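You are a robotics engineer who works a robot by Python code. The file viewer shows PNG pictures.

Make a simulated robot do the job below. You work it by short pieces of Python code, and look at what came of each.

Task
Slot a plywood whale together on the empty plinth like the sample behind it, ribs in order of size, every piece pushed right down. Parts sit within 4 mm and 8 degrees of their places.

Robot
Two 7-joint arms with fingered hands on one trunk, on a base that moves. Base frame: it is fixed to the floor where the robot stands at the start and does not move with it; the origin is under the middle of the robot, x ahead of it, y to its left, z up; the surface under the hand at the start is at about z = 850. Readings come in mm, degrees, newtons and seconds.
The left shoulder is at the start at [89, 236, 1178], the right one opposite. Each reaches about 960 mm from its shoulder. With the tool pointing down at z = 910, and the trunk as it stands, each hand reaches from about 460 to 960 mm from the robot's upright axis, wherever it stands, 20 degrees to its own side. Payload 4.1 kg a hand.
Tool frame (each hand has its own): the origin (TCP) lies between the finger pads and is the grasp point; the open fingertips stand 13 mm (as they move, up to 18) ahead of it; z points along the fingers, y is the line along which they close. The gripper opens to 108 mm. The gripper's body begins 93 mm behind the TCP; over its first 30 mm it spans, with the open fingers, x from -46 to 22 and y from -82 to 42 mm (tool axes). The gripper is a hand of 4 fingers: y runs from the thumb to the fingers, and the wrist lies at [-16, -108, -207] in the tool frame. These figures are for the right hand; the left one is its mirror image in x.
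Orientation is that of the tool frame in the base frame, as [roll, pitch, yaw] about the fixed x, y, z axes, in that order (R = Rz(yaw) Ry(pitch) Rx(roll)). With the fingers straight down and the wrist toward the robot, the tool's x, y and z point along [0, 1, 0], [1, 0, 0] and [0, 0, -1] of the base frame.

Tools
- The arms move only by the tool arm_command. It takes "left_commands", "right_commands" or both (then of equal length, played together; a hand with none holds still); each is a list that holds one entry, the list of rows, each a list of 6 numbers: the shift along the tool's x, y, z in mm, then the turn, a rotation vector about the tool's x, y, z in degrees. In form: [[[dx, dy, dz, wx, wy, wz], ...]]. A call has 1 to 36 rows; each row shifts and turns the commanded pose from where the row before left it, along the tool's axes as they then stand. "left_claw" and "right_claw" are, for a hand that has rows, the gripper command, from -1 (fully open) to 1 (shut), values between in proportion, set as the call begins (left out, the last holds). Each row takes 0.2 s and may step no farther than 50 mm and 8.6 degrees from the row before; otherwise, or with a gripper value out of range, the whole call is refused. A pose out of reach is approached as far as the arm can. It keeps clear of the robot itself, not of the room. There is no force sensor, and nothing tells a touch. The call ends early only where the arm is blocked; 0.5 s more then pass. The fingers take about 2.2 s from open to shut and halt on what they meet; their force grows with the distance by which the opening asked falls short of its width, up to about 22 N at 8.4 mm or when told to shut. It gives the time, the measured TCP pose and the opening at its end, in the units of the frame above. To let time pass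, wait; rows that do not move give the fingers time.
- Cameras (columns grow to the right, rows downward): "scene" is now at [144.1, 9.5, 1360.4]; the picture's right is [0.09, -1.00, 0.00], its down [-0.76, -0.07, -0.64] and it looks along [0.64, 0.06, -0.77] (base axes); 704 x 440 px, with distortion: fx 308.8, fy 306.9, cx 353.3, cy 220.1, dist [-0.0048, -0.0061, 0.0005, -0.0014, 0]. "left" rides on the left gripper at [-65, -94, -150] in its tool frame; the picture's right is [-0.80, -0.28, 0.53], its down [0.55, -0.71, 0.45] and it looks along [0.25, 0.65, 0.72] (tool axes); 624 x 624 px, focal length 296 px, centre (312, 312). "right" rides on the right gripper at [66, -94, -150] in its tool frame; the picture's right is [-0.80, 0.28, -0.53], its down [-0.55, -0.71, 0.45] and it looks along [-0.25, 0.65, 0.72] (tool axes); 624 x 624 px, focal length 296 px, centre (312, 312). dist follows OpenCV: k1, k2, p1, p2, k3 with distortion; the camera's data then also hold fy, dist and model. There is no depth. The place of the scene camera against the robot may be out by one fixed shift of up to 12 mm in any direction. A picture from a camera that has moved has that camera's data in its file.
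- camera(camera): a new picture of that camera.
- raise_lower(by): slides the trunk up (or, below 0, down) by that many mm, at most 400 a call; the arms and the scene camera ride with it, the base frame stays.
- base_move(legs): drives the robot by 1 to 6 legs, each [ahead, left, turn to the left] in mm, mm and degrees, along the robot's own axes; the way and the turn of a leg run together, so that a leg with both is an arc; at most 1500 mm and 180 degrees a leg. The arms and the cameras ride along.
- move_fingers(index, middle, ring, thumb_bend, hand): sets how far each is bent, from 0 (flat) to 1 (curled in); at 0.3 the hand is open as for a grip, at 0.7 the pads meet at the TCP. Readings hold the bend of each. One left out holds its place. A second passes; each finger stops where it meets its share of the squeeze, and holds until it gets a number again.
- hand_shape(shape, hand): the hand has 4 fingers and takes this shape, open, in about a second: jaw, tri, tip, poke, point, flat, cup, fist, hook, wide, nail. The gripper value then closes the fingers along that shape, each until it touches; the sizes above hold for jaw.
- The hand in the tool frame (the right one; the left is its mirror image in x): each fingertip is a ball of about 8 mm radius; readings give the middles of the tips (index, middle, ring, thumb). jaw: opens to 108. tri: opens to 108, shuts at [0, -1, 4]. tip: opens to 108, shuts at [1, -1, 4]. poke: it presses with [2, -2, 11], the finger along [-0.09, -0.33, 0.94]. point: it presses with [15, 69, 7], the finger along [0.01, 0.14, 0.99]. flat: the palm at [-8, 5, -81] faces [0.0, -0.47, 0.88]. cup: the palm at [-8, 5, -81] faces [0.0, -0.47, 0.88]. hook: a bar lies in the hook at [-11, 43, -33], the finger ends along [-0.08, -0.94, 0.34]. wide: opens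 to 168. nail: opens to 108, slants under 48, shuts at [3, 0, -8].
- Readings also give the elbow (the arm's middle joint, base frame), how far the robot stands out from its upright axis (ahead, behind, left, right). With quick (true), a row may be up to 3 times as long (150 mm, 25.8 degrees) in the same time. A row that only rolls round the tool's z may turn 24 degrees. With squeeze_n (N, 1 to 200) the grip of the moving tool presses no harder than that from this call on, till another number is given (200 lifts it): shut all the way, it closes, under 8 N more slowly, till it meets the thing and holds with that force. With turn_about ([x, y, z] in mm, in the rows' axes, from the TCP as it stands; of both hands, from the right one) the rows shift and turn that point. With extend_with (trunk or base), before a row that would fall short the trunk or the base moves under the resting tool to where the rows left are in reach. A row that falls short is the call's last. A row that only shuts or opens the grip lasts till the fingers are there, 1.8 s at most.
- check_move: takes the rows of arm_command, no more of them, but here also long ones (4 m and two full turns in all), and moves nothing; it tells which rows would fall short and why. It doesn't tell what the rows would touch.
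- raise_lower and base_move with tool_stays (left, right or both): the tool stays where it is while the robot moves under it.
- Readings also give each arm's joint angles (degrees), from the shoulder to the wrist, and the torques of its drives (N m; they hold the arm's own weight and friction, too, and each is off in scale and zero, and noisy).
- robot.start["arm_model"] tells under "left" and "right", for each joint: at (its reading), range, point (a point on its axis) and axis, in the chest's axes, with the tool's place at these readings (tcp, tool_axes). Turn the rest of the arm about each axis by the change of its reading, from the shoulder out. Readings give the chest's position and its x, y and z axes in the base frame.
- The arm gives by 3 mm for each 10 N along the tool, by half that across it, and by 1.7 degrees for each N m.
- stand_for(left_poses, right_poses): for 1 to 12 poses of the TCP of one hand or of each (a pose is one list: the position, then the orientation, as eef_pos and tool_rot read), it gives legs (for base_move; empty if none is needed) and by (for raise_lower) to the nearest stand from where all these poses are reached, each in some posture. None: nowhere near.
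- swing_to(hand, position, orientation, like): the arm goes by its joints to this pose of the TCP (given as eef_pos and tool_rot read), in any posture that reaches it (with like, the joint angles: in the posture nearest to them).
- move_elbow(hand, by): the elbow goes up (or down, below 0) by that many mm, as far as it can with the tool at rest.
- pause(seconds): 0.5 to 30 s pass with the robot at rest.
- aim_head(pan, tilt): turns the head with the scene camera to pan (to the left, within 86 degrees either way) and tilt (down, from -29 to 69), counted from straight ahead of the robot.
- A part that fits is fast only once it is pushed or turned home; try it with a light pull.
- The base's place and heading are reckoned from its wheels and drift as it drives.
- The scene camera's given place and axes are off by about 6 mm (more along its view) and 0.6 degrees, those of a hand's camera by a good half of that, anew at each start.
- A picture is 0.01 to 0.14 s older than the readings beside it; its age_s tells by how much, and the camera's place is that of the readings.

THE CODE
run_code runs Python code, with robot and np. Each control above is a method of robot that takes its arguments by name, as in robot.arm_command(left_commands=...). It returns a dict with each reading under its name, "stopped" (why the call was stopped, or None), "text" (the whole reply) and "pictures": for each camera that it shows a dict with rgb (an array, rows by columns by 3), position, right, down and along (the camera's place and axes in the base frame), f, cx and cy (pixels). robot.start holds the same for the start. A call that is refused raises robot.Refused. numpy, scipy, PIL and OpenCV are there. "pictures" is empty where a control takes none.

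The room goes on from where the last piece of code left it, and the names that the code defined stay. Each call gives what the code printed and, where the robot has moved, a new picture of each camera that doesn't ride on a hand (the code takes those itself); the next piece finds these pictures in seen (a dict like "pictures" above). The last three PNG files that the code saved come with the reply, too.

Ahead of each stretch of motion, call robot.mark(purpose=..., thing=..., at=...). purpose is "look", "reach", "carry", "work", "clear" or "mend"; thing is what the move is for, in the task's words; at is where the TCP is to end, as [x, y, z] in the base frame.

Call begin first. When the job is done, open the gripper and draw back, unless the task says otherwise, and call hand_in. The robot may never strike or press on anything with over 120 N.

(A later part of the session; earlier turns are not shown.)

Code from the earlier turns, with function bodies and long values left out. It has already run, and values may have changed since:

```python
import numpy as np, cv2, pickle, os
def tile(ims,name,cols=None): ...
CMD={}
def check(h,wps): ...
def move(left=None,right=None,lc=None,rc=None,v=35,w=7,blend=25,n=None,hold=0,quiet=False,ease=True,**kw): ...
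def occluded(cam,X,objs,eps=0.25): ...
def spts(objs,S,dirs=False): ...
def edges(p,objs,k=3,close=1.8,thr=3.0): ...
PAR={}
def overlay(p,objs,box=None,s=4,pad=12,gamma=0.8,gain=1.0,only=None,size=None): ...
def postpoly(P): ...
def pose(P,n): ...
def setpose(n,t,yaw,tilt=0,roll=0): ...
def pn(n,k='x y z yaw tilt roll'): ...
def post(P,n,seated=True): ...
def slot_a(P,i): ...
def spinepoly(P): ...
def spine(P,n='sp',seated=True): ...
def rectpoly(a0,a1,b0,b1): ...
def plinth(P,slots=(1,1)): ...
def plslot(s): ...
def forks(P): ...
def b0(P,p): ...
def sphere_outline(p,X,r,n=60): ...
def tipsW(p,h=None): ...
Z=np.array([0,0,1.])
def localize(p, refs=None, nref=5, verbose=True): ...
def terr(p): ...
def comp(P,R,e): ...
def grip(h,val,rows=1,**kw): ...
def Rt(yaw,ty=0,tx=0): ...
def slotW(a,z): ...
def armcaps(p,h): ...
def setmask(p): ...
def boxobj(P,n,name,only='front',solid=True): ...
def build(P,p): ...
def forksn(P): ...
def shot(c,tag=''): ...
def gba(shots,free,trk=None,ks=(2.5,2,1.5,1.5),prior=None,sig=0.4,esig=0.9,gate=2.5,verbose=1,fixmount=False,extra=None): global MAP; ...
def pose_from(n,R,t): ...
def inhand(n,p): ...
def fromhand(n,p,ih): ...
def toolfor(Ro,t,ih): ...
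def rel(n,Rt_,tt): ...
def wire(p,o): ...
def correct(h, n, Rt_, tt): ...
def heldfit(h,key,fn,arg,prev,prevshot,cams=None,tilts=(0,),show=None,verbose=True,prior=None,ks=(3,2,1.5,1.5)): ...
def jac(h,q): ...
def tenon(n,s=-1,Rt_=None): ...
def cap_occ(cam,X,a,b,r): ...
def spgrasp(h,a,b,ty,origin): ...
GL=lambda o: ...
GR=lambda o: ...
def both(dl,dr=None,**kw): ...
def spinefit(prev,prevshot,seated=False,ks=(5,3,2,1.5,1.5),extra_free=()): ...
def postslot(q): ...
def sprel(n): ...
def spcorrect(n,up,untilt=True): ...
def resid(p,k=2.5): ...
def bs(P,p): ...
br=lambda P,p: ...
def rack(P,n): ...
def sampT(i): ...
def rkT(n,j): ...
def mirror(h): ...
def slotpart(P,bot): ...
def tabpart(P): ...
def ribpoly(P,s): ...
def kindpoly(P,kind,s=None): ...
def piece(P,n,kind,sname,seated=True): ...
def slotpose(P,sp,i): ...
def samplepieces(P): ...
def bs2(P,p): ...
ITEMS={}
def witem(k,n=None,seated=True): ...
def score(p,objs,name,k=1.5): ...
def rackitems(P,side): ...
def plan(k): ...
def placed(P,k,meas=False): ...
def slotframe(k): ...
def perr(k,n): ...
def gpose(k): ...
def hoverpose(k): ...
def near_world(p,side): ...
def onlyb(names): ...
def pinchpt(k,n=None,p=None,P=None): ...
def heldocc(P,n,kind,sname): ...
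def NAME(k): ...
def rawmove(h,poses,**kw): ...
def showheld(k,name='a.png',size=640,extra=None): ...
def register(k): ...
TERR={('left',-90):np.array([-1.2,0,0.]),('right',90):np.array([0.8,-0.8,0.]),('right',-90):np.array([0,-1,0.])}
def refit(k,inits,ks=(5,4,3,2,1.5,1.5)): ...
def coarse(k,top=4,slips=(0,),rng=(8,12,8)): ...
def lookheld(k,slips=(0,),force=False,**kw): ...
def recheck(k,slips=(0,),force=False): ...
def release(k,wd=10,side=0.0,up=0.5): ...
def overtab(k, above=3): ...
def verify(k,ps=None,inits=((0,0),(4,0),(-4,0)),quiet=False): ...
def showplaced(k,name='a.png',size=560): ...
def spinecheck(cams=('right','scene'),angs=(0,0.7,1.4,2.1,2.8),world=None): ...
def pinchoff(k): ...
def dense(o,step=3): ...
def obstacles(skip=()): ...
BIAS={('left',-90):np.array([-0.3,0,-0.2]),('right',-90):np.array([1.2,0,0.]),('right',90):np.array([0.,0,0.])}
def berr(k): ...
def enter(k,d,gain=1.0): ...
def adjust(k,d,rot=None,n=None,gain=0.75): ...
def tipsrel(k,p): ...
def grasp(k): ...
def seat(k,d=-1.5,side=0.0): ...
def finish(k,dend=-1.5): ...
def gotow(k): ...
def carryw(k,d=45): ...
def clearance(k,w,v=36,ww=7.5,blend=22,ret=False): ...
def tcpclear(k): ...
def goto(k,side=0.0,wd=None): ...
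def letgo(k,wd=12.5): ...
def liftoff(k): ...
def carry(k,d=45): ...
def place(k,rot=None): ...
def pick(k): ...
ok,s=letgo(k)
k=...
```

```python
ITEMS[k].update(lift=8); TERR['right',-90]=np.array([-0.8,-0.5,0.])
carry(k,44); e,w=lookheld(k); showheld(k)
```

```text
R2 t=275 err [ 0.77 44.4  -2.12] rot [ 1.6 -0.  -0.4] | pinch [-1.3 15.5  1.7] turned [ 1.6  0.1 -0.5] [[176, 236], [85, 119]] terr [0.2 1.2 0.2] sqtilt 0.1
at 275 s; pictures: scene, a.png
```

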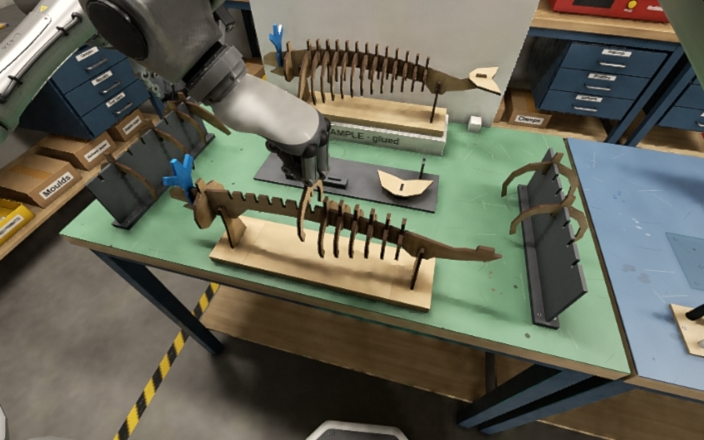

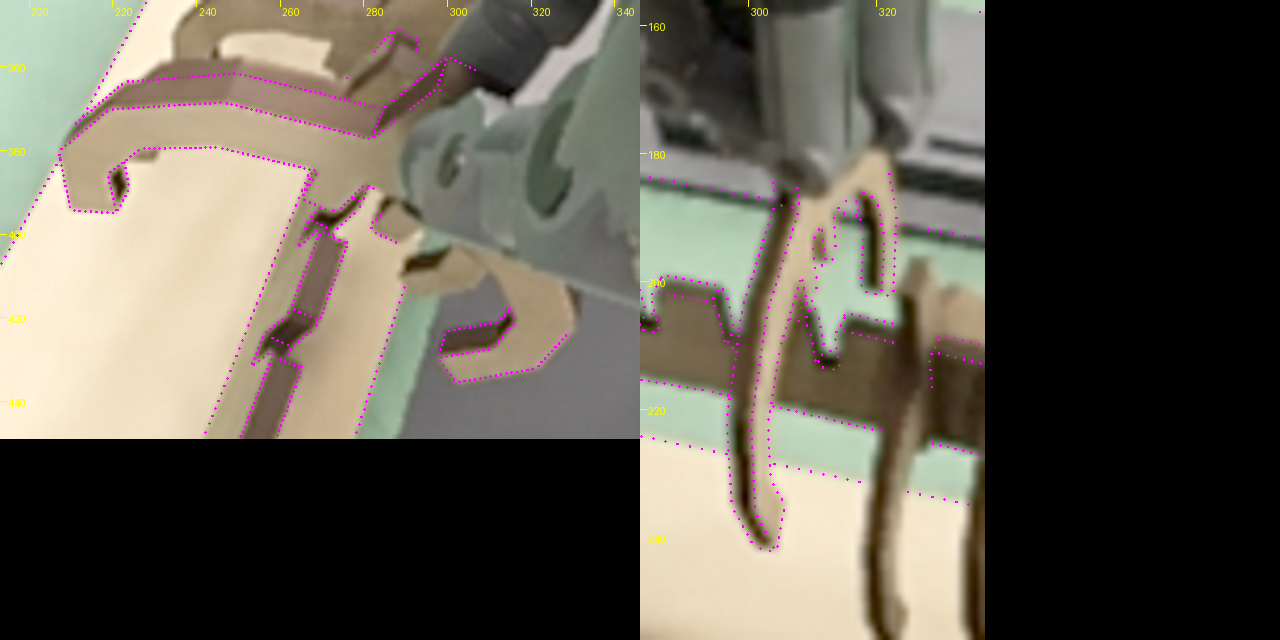

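```python
place(k)
```

```text
R2 t=276 err [ 0.86 35.18  1.59] rot [ 0.1 -0.1 -0.4] | pinch [-1.3 15.7  1.5] turned [ 0.1 -0.  -0.2] [[177, 237], [84, 111]] terr [ 0.4 -1.  -0.4] sqtilt 0.1
R2 t=277 err [ 0.12 19.75 -2.  ] rot [ 0.1 -0.  -0.8] | pinch [-1.4 15.5  1.6] turned [ 0.   0.  -0.5] [[176, 232], [70, 99]] terr [ 0.9  0.7 -0.9] sqtilt 0.1
NOT OK
at 277 s; pictures: scene, a.png
```

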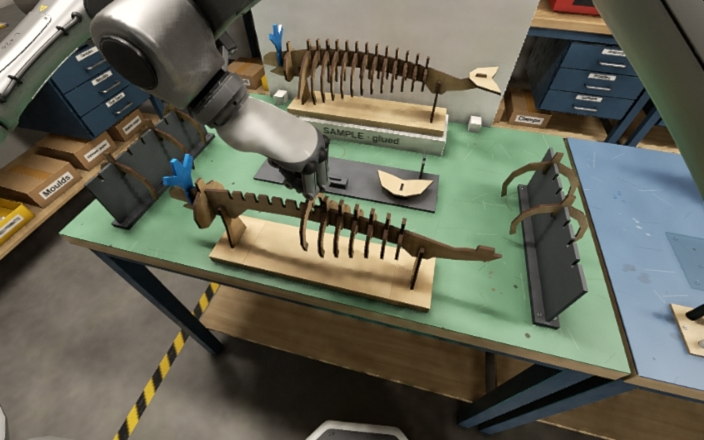

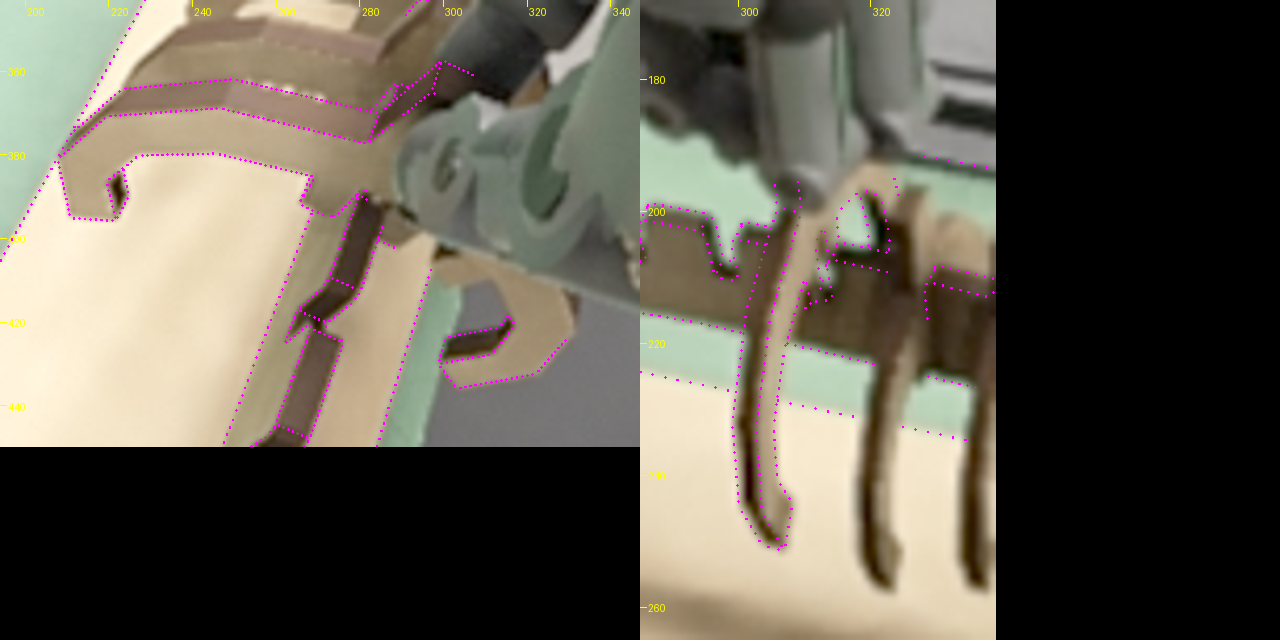

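```python
Rs_,ts=slotframe(k); p,R=CMD['right']; a=p+Rs_[:,2]*1.1
rawmove('right',[(a-Z*0.8,R),(a-Z*1.8,R)]); e,w=lookheld(k)
if abs(e[2])<1.1 and ITEMS[k]['q']>0.55:
    _p=CMD['right']; 
    it=ITEMS[k]; p,R=CMD['right']; end=p-Z*(e[1]+1.5)-Rs_[:,2]*e[2]*0.4
    robot.mark(purpose='work',thing=NAME(k),at=[float(x) for x in end])
    rawmove('right',[(p+(end-p)*f,R) for f in(0.12,0.3,0.55,0.82,1.0)])
    e,w=lookheld(k,seated=True,slips=(0,2,4)); print(tipsrel(k,it['p']))
showheld(k)
```

```text
R2 t=278 err [ 0.77 17.52  0.32] rot [ 0.4 -0.1 -0.3] | pinch [-1.3 15.8  1.5] turned [ 0.3 -0.1  0.6] [[175, 234], [62, 88]] terr [ 0.9 -0.4 -1.1] sqtilt 0.2
R2 t=279 err [ 0.   -0.53 -0.05] rot [ 2.  -0.1 -0.4] | pinch [-1.2 15.3  1.6] turned [ 1.6  0.  -0.2] [[194, 239], [56, 78]] terr [ 0.1 -1.8 -0.6] sqtilt 0.2
[[-0.81 14.06 10.7 ]
 [-1.22 15.91 -9.06]]
at 279 s; pictures: scene, a.png
```

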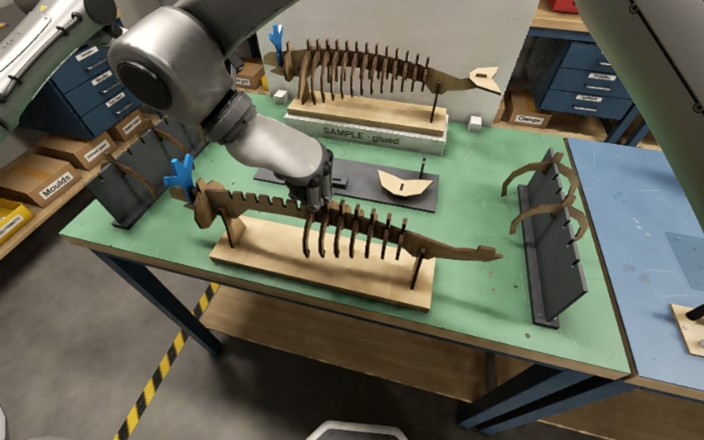

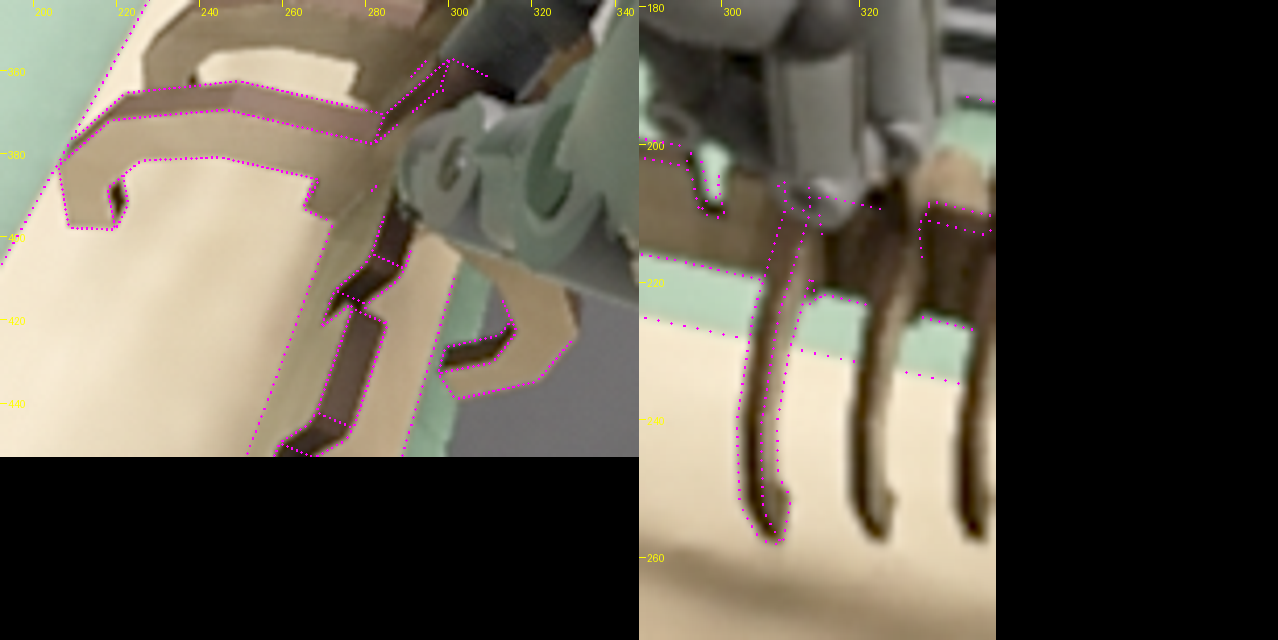

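```python
src='''
def enter(k,d,gain=None):
    it=ITEMS[k]; h=it['h']; e,w=berr(k); Rs_,ts=slotframe(k); p,R=CMD[h]; gain=gain or (0.6 if h=='right' else 0.8)
    R_,t_=pose(PAR,it['n']); eb=(Rs_.T@(t_-R_[:,1]*it['bot']-ts))[2]-BIAS[h,it['turn']][2]
    lat=Rs_@np.array([-e[0]*0.9,0,-(e[2]+eb)/2*gain]); D=e[1]-d; gap=max(e[1]-it['bot'],0)
    zs=[min(1,gap*0.3),min(max(gap,1)+0.5,D*0.4)]; m=int(np.ceil((D-zs[-1])/6)); zs+=list(np.linspace(zs[-1],D,m+1)[1:])
    rawmove(h,[(p+lat-Z*z,R) for z in zs])
'''
open('/workdir/runs/start0/lib20.py','w').write(src); exec(compile(src,'/workdir/runs/start0/lib20.py','exec'))
ok,s=letgo(k,11.5); print(ok,s,tcpclear('R3'),check('right',gotow('R3'))[:22])
if ok:
    goto('R3',side=s)
    k='L6'; ITEMS[k].update(bow=10,arc=5,high=4); print(pick(k))
```

```text
R2 slot 8 offset [ 0.17 -0.34 -0.02] rot [ 0.3 -0.2 -0.2] [[191, 233], [63, 80]]
side -2.0 [[-1.8, 14.6, 11.6], [-1.8, 16.0, -14.6]] 8.6
True 0.0 R2:9 L3:52 R4:52 L0:56 L5:61 R1:67 L2:73 sq:112 R3:26 every row is in reach

hover L6 terr [-0.07  2.25 -0.27] moved [ 0.02 -0.07 -0.04] (278, 0.19)
gripped: pinch in piece [-0.94 16.72 -1.45] tilt/roll 1.9 0.3 [-1.5, 9.6, 4.3] [-1.3, -8.9, 3.9] (266, 0.18)
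lifted, off [ 0.7 -0.5  0. ] width 1.9 [-1.8, 10.0, 4.0] [-1.3, -8.9, 3.9]
L6 t=289 err [ 243.28   78.08 -417.63] rot [ 1.8 89.1 -0.8] | pinch [-0.9 16.4 -1.7] turned [-0.5 -0.8  0.2] [[193, 288], [69, 142]] terr [-1.9  2.2  1.9] sqtilt 0.3
L7:56 kl:51 L4:62 R0:59 sq:39 R2:20 sq:14 every row is in reach

True
at 289 s; pictures: scene, a.png
```

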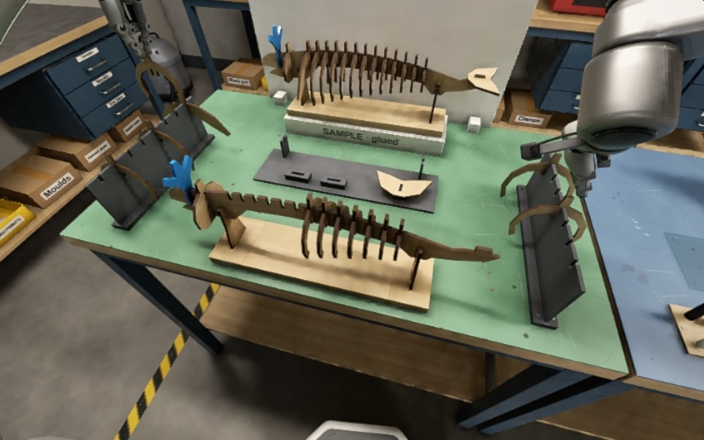

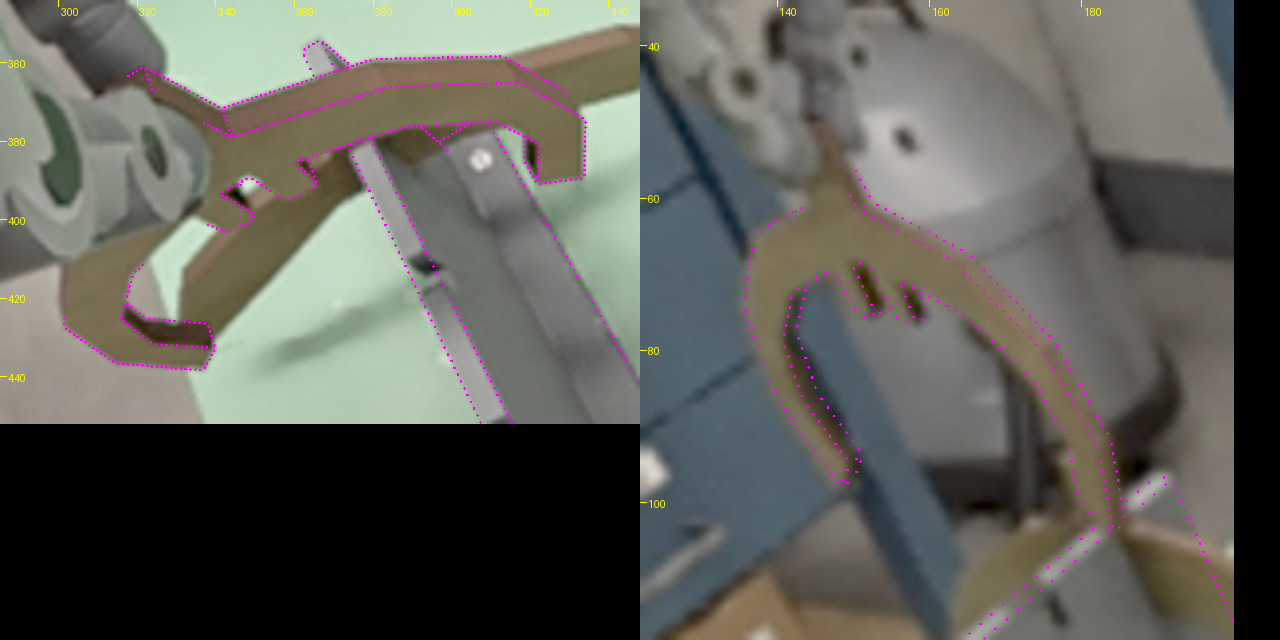

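```python
carry(k,43); e,w=lookheld(k); showheld(k)
```

```text
L6 t=293 err [ 0.72 44.24  1.76] rot [ 0.   0.2 -0.2] | pinch [-1.  16.9 -2.3] turned [ 0.4  0.1 -0.1] [[219, 290], [102, 127]] terr [-1.5 -0.   2.6] sqtilt 0.3
at 293 s; pictures: scene, a.png
```

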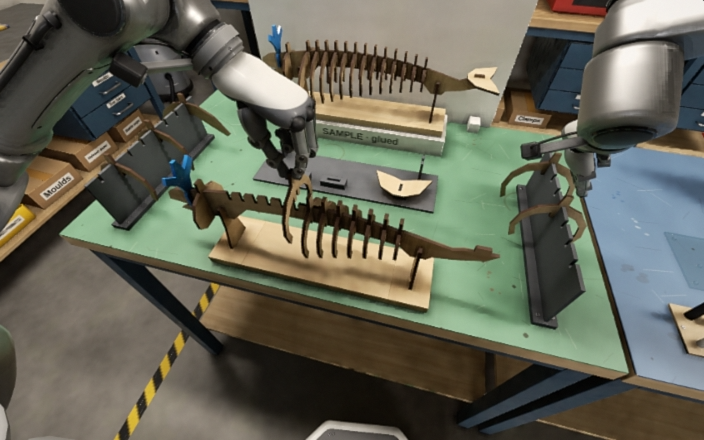

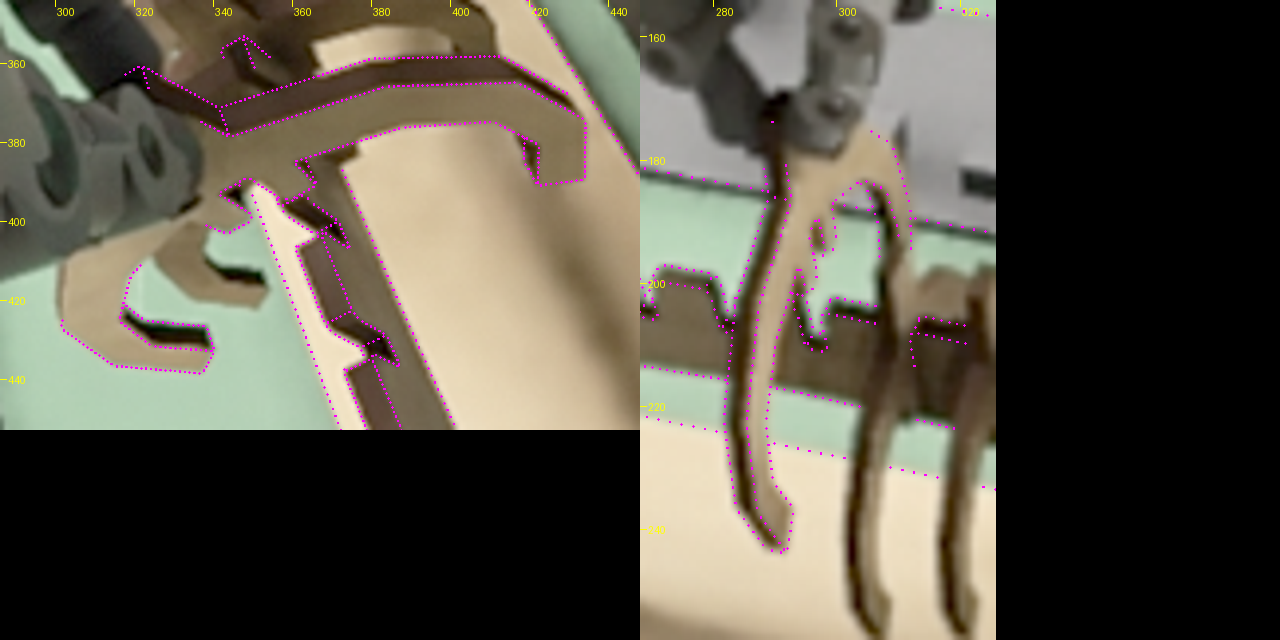

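```python
finish(k)
```

```text
L6 t=294 err [-0.58 20.01 -0.1 ] rot [0.1 0.1 0.1] | pinch [-1.  16.7 -2.4] turned [ 0.1 -0.1  0.2] [[207, 284], [86, 105]] terr [-1.9  0.4  2.5] sqtilt 0.2
L6 t=296 err [ 0.17 -0.39 -0.01] rot [ 0.3 -0.1  0.4] | pinch [-1.2 15.8 -2.3] turned [ 0.2 -0.3  0.5] [[210, 268], [64, 78]] terr [-2.3  0.1  2.7] sqtilt 0.5
[[-1.58 15.82  9.51]
 [-1.45 15.31 -9.39]]
at 296 s; pictures: scene, a.png
```

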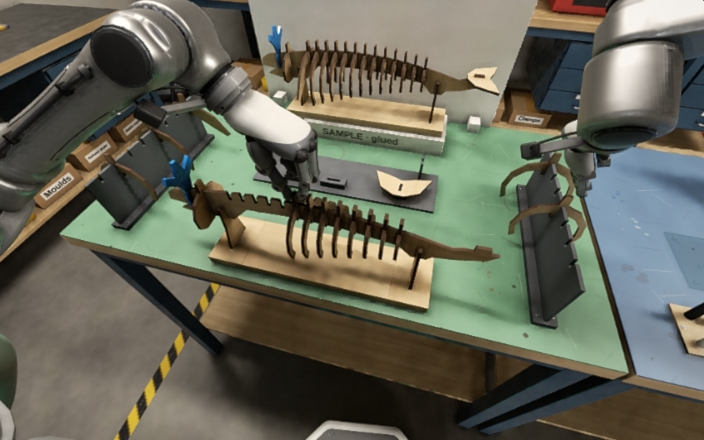

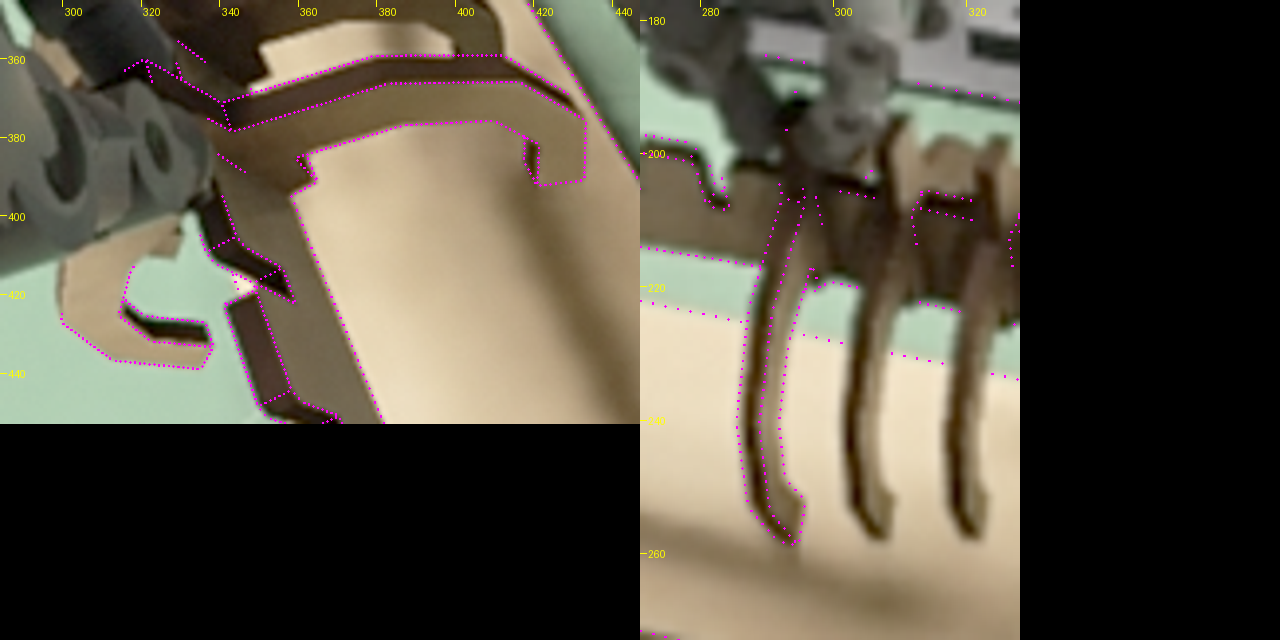

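```python
ok,s=letgo(k,11.5); ITEMS['L1']['gbow']=30; print(ok,s,tcpclear('L1'))
if ok:
    goto('L1',side=s)
    k='L1'; ITEMS[k].update(bow=0,arc=50,lift=15,high=10); print(pick(k))
    for bow,arc,high in((0,55,10),(30,45,10),(70,10,4),(90,5,4)):
        ITEMS[k].update(bow=bow,arc=arc,high=high); print(bow,arc,clearance(k,carryw(k)),check('left',carryw(k))[:22])
```

```text
L6 slot 7 offset [-0.07 -0.49  0.  ] rot [ 0.1 -0.1 -0. ] [[199, 273], [77, 93]]
side 0.3 [[-0.7, 16.2, 10.9], [-1.3, 15.7, -15.5]] 11.0
True 1.2045457081400492 L6:6 sq:81 R0:66 L1:25
hover L1 terr [-2.3  -0.62  2.27] moved [ 0.26  0.02 -0.01] (295, 0.24)
gripped: pinch in piece [ 0.89 14.74 -1.08] tilt/roll 1.8 -0.2 [-1.1, 8.9, 5.5] [-1.1, -9.5, 3.6] (300, 0.17)
lifted, off [ 0.7 -0.1  0. ] width 0.0 [-1.1, 8.9, 5.5] [-1.1, -9.5, 3.6]
L1 t=307 err [  45.62   87.46 -393.4 ] rot [ 1.2 89.6 -0.8] | pinch [ 1.1 14.2 -1.1] turned [-0.7 -0.1  0.2] [[220, 323], [147, 208]] terr [-1.1  1.8  2.3] sqtilt 0.3
kl:63 R0:30 sq:71 L6:20 sq:15 every row is in reach

True
0 55 kl:63 R0:33 sq:72 L6:20 sq:15 every row is in reach

30 45 kl:63 R0:29 sq:66 L6:20 sq:15 every row is in reach

70 10 kl:63 R0:19 R5:47 sq:46 L6:20 sq:15 every row is in reach

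90 5 kl:63 R0:32 R5:53 sq:43 L6:20 sq:15 every row is in reach
at 307 s; pictures: scene, a.png
```

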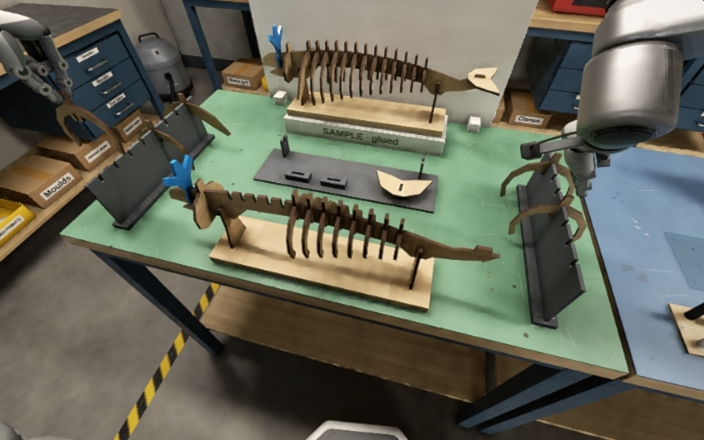

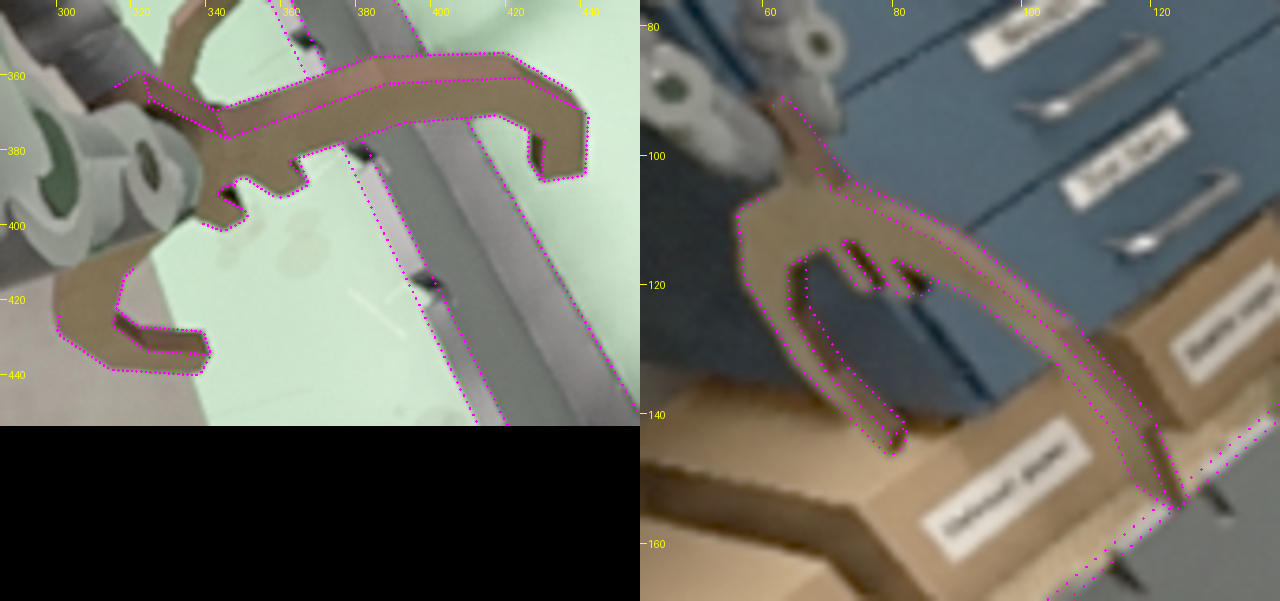

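```python
ITEMS[k].update(bow=0,arc=55,high=10); TERR['left',-90]=np.array([-1.8,0.,2.0])
carry(k,43); e,w=lookheld(k); showheld(k)
```

```text
L1 t=312 err [ 1.69 41.02  1.14] rot [ 0.5 -2.1 -0. ] | pinch [ 1.3 14.3 -1.3] turned [ 0.8 -2.1  0.1] [[242, 329], [115, 140]] terr [-0.7 -0.3  0.1] sqtilt 0.2
at 312 s; pictures: scene, a.png
```

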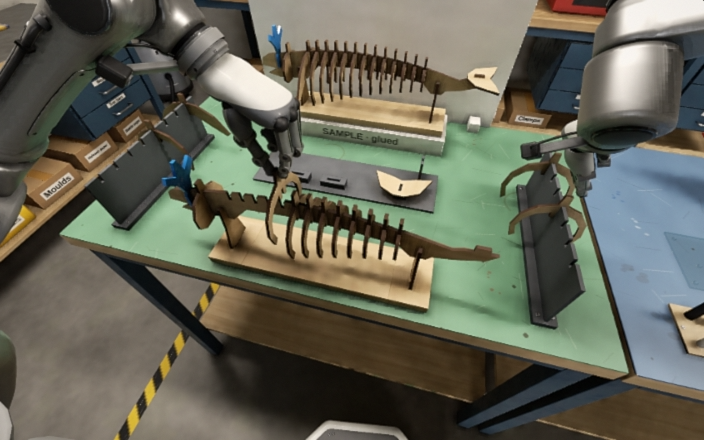

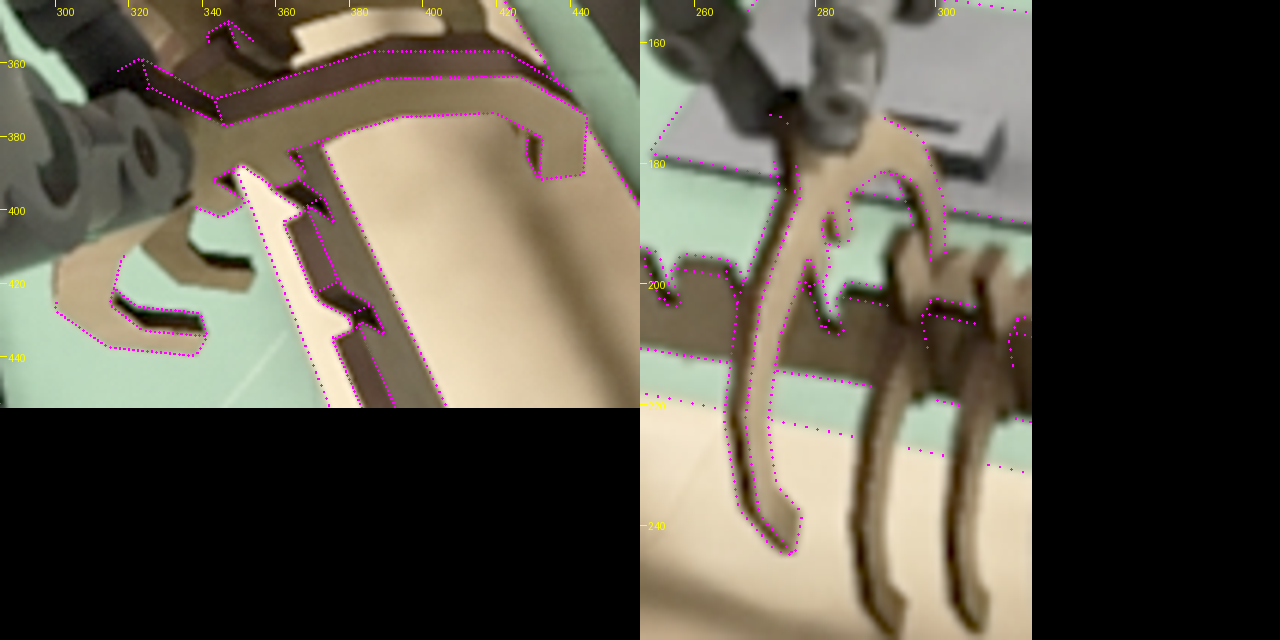

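```python
place(k,rot=True)
```

```text
L1 t=312 err [-1.07 36.08  0.7 ] rot [-0.  -0.1 -0.1] | pinch [ 1.2 14.4 -1.3] turned [-0.  -0.  -0.1] [[248, 330], [115, 135]] terr [-2.3 -0.   0.2] sqtilt 0.3
L1 t=314 err [-0.06 21.35  0.83] rot [-0.1 -0.1  0.8] | pinch [ 1.2 14.3 -1.3] turned [-0.  -0.   0.9] [[223, 322], [94, 119]] terr [-2.9 -0.8  1.6] sqtilt 0.3
L1 t=315 err [-0.23 -0.   -0.25] rot [ 0.2 -0.3 -0.5] | pinch [ 1.3 14.3 -1.2] turned [ 0.1 -0.2 -1.4] [[228, 309], [78, 93]] terr [-2. -1.  3.] sqtilt 0.1
[[ 1.05 13.41  8.93]
 [ 1.3  14.36 -9.14]]
at 315 s; pictures: scene, a.png
```

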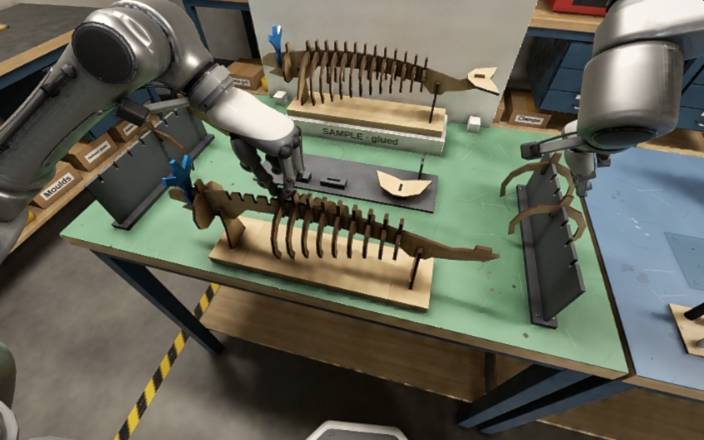

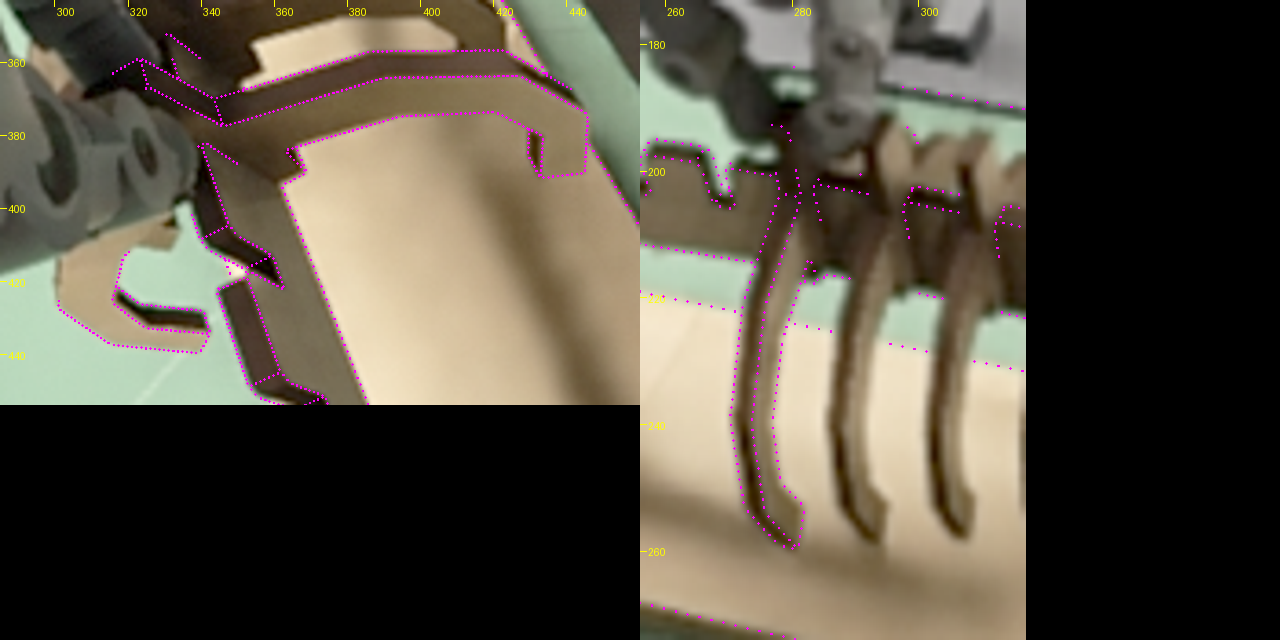

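```python
print(PAR['s_a0'],PAR['s_a1'],PAR['s_a2'])
ok,s=letgo(k,11.5); print(ok,s,tcpclear('L4'))
if ok:
    goto('L4',side=s)
    k='R3'; ITEMS[k].update(lift=10,high=6); print(pick(k))
```

```text
-56.467314100311356 -28.48576456152538 25.5
L1 slot 6 offset [ 0.25 -0.56 -0.06] rot [-1.6  0.2  0. ] [[216, 296], [81, 102]]
side -0.6 [[1.9, 14.4, 9.9], [1.6, 13.1, -19.3]] 12.2
True 1.5 L1:5 sq:85 R0:71 L4:25
hover R3 terr [ 0.79 -3.14  1.1 ] moved [ 0.27 -0.12  0.01] (375, 0.22)
gripped: pinch in piece [ 1.   14.57  0.02] tilt/roll -2.0 -0.1 [1.5, 8.7, 5.3] [1.2, -10.1, 3.5] (300, 0.21)
lifted, off [-0.8  0.1  0. ] width 0.0 [2.3, 8.0, 4.8] [1.2, -10.1, 3.5]
R3 t=326 err [-144.19   88.01 -480.27] rot [  0.3 -88.6   2.2] | pinch [ 0.3 17.   0.9] turned [3.2 1.2 1.1] [[341, 451], [181, 271]] terr [-0.5 -0.7  1.2] sqtilt 0.2
kr:53 sq:81 L2:34 R1:23 L5:17 L0:14 R4:13 L3:16 R2:24 L6:32 L1:16 every row is in reach

True
at 326 s; pictures: scene, a.png
```

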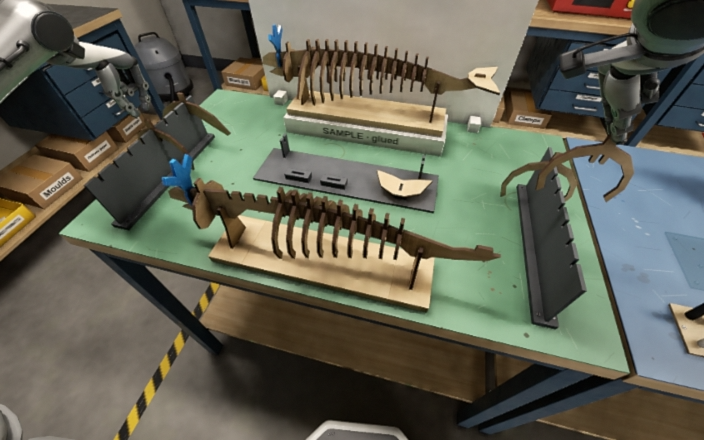

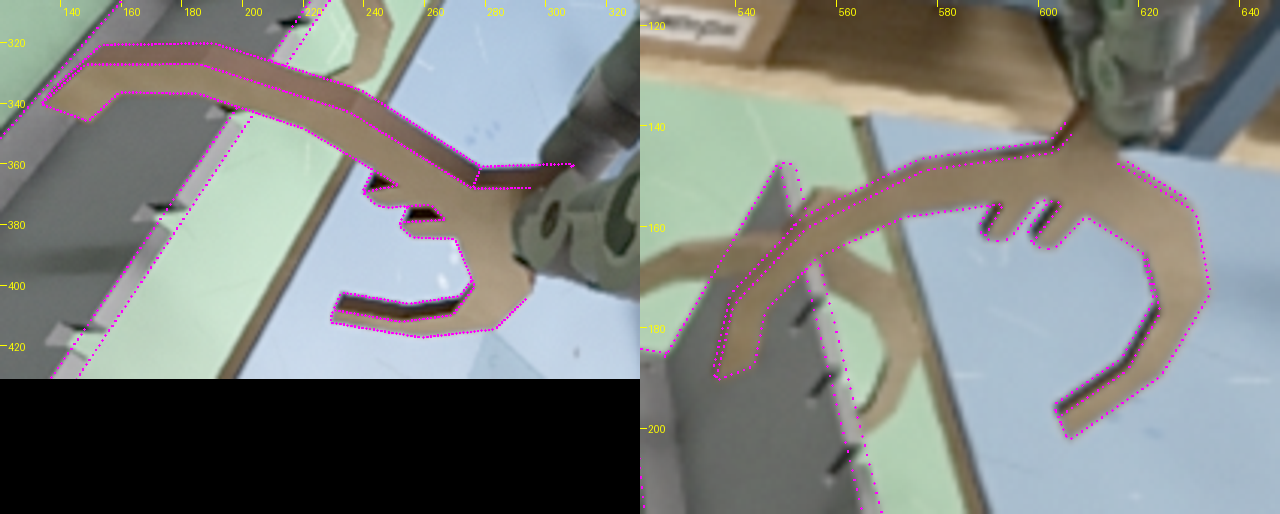

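```python
ITEMS[k].update(lift=28,high=20); TERR['right',90]=np.array([1.5,0.3,-0.8]); w=carryw(k,46); print(clearance(k,w),check('right',w)[:22])
robot.mark(purpose='carry',thing=NAME(k),at=[float(x) for x in w[-1][0]-Z*46])
move(right=w,v=32,w=7,blend=24,quiet=True); e,w=lookheld(k); showheld(k)
```

```text
kr:60 sq:95 L2:45 R1:38 L5:32 L0:30 R4:28 L3:29 R2:33 L6:40 L1:17 sq:16 every row is in reach

R3 t=331 err [ 1.55 46.09 -5.32] rot [ 1.4 -0.5  0.5] | pinch [ 0.4 16.9  0.9] turned [ 1.1 -0.4 -0.3] [[300, 421], [55, 63]] terr [-1.8 -2.5 -0.9] sqtilt 0.4
at 331 s; pictures: scene, a.png
```

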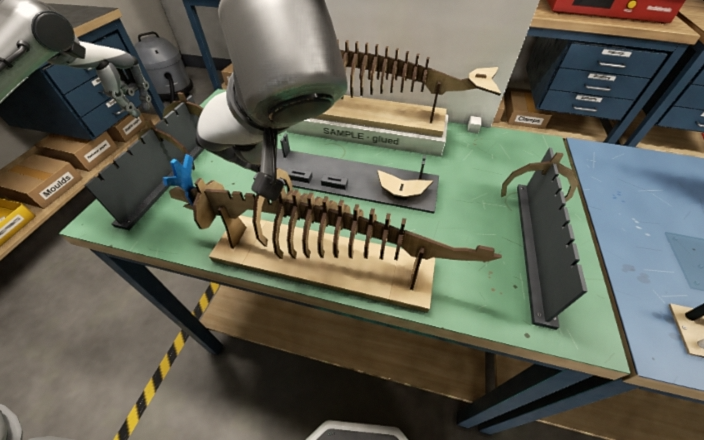

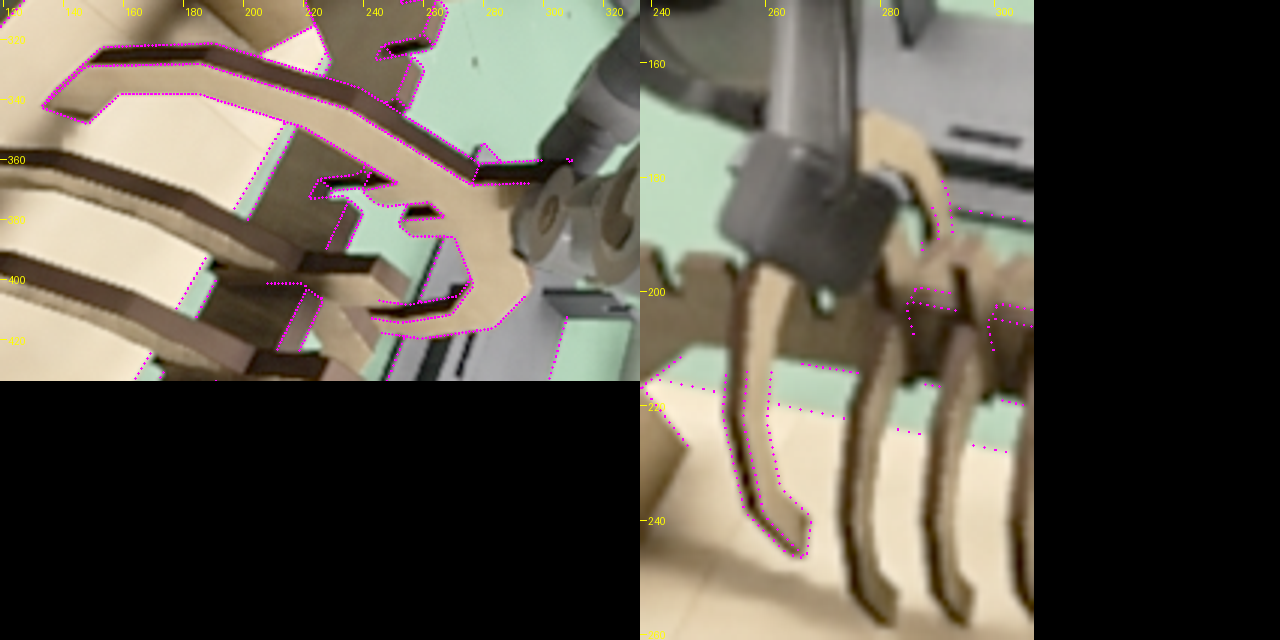

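```python
adjust(k,37,rot=False); e,w=lookheld(k); e,w=berr(k)
if ITEMS[k]['q']>0.55 and abs(e[0])<2.2 and abs(e[2])<2.5 and e[1]>33.5 and abs(w[0])<2.2 and abs(w[1])<3:
    enter(k,20); e,w=lookheld(k)
showheld(k); print(tipsrel(k,ITEMS[k]['p']))
```

```text
R3 t=332 err [-0.96 37.25  1.63] rot [ 1.6 -0.6  0.7] | pinch [ 0.6 17.1  0.6] turned [ 0.1 -0.   0.4] [[297, 415], [53, 69]] terr [ 0.2 -0.7 -0.4] sqtilt 0.3
R3 t=333 err [ 0.08 19.99  1.91] rot [ 1.8 -1.   0.6] | pinch [ 0.8 17.3  0.6] turned [ 0.1 -0.3 -0.1] [[268, 378], [30, 42]] terr [ 0.2  0.7 -0.4] sqtilt 0.3
[[ 0.65 36.14 11.58]
 [ 0.81 37.57 -6.54]]
at 333 s; pictures: scene, a.png
```

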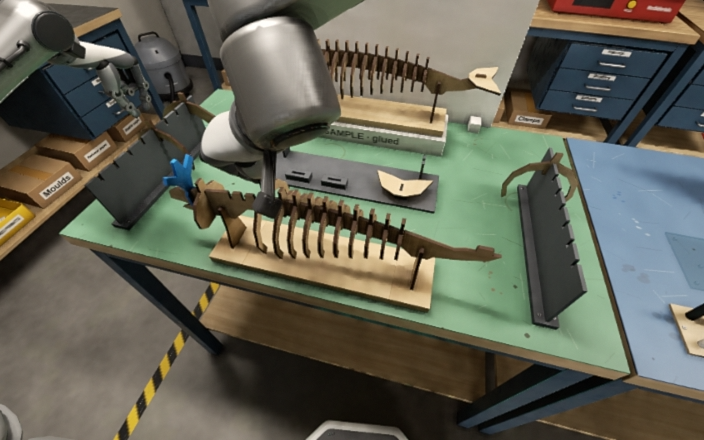

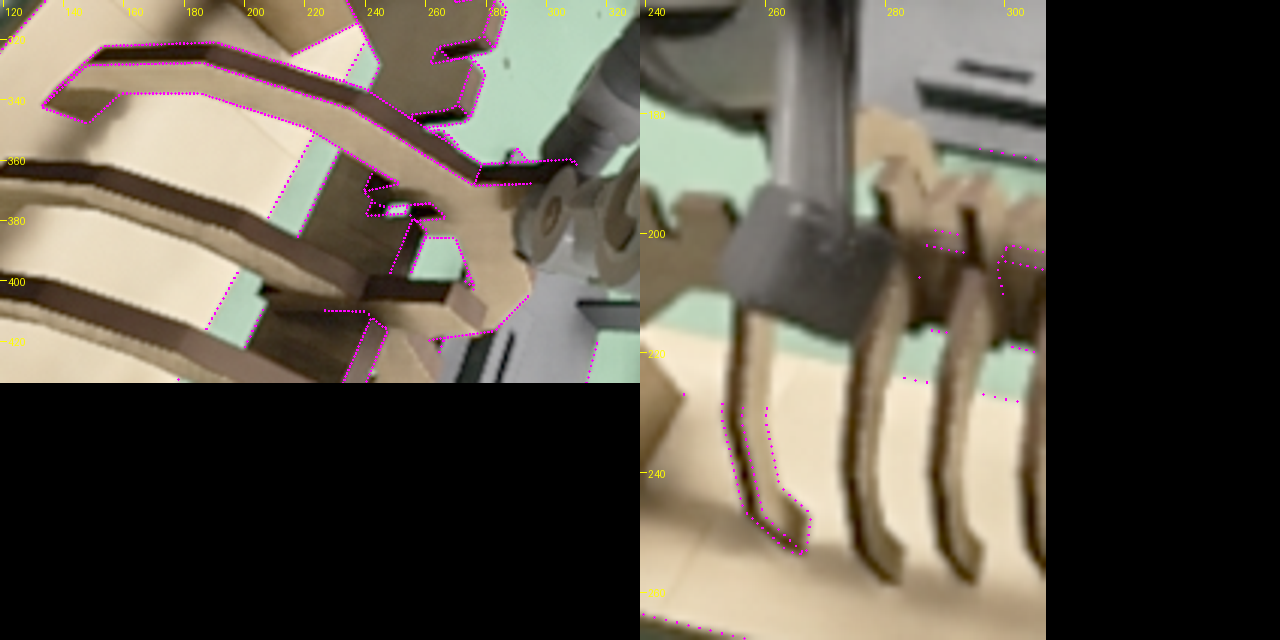

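```python
Rs_,ts=slotframe(k); p,R=CMD['right']; a=p-Rs_[:,2]*1.4
rawmove('right',[(a-Z*0.8,R),(a-Z*1.8,R)]); e,w=lookheld(k)
if abs(e[2])<1.1 and ITEMS[k]['q']>0.55:
    it=ITEMS[k]; p,R=CMD['right']; end=p-Z*(e[1]-4.5)-Rs_[:,2]*(e[2]+np.radians(w[0])*30)*0.4
    robot.mark(purpose='work',thing=NAME(k),at=[float(x) for x in end])
    rawmove('right',[(p+(end-p)*f,R) for f in(0.18,0.42,0.72,1.0)])
    e,w=lookheld(k,seated=True,slips=(0,2,4)); print(tipsrel(k,it['p']))
showheld(k)
```

```text
R3 t=334 err [ 0.23 18.45 -0.2 ] rot [ 1.6 -0.8  0.7] | pinch [ 0.9 17.3  0.5] turned [-0.   0.2  0.2] [[259, 353], [24, 38]] terr [ 0.2 -0.3 -0.3] sqtilt 0.1
R3 t=335 err [ 0.12  4.77 -0.32] rot [ 1.1 -0.8  0.4] | pinch [ 1.2 17.7  0.3] turned [-0.6  0.1 -0.5] [[223, 310], [21, 31]] terr [-0.8 -0.7  0.4] sqtilt 0.4
[[ 1.33 21.35  8.68]
 [ 1.49 22.75 -9.45]]
at 335 s; pictures: scene, a.png
```

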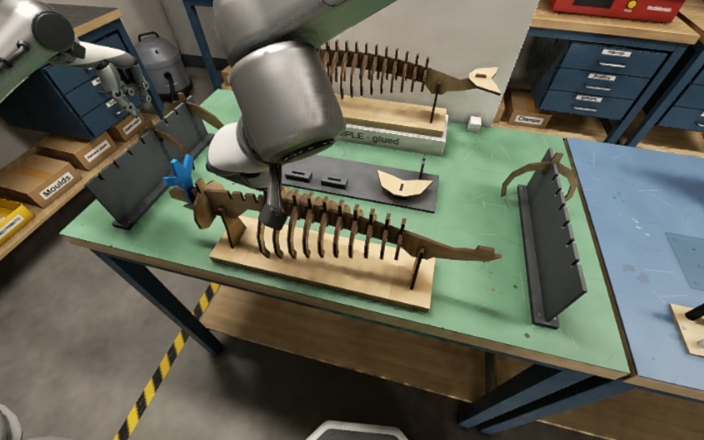

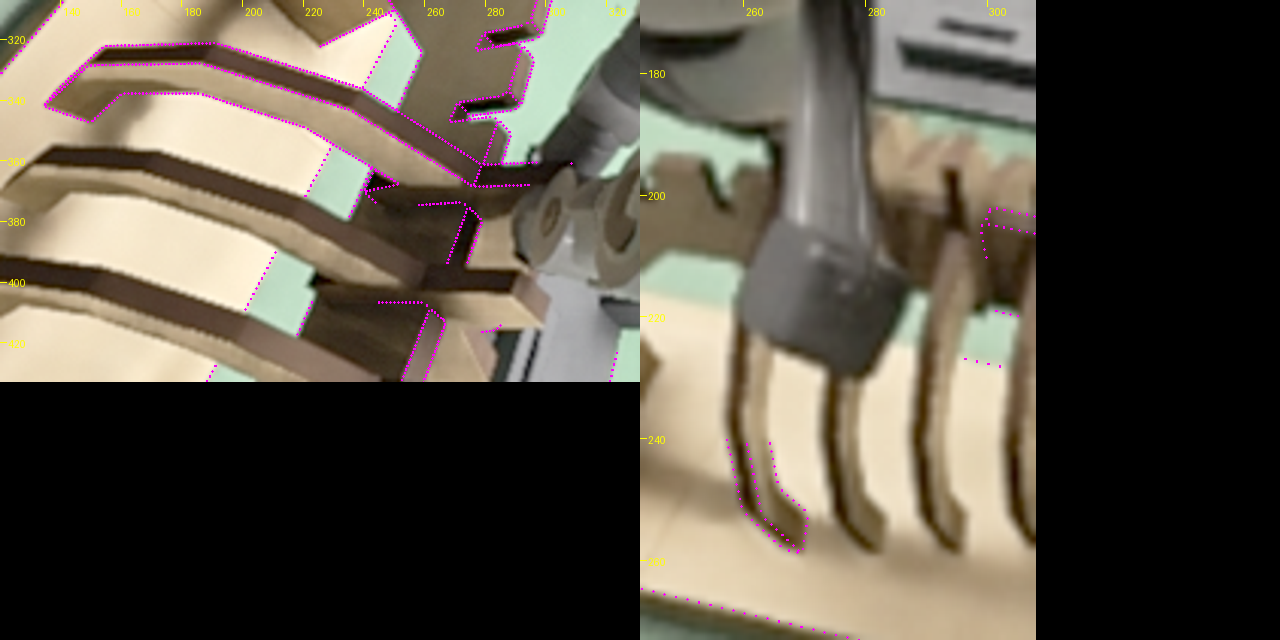

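```python
release(k,10.5,side=1.2,up=1.0); register(k); ps=verify(k,inits=((0,0),(0,4),(3,0),(-3,0))); print(tipsrel(k,ps[0]))
tile([overlay(p,build(PAR,dict(p,world=dict(p['world'],R3=('placed',('R3',True))))),only=['R3'],size=640,gamma=0.6) for p in ps],'a.png')
```

```text
R3 slot 5 offset [-0.27  0.24 -0.04] rot [ 0.3 -0.5  0.4] [[231, 314], [24, 34]]
[[ -0.53  21.41  14.18]
 [ -0.86  23.21 -12.57]]
at 336 s; pictures: scene, a.png
```

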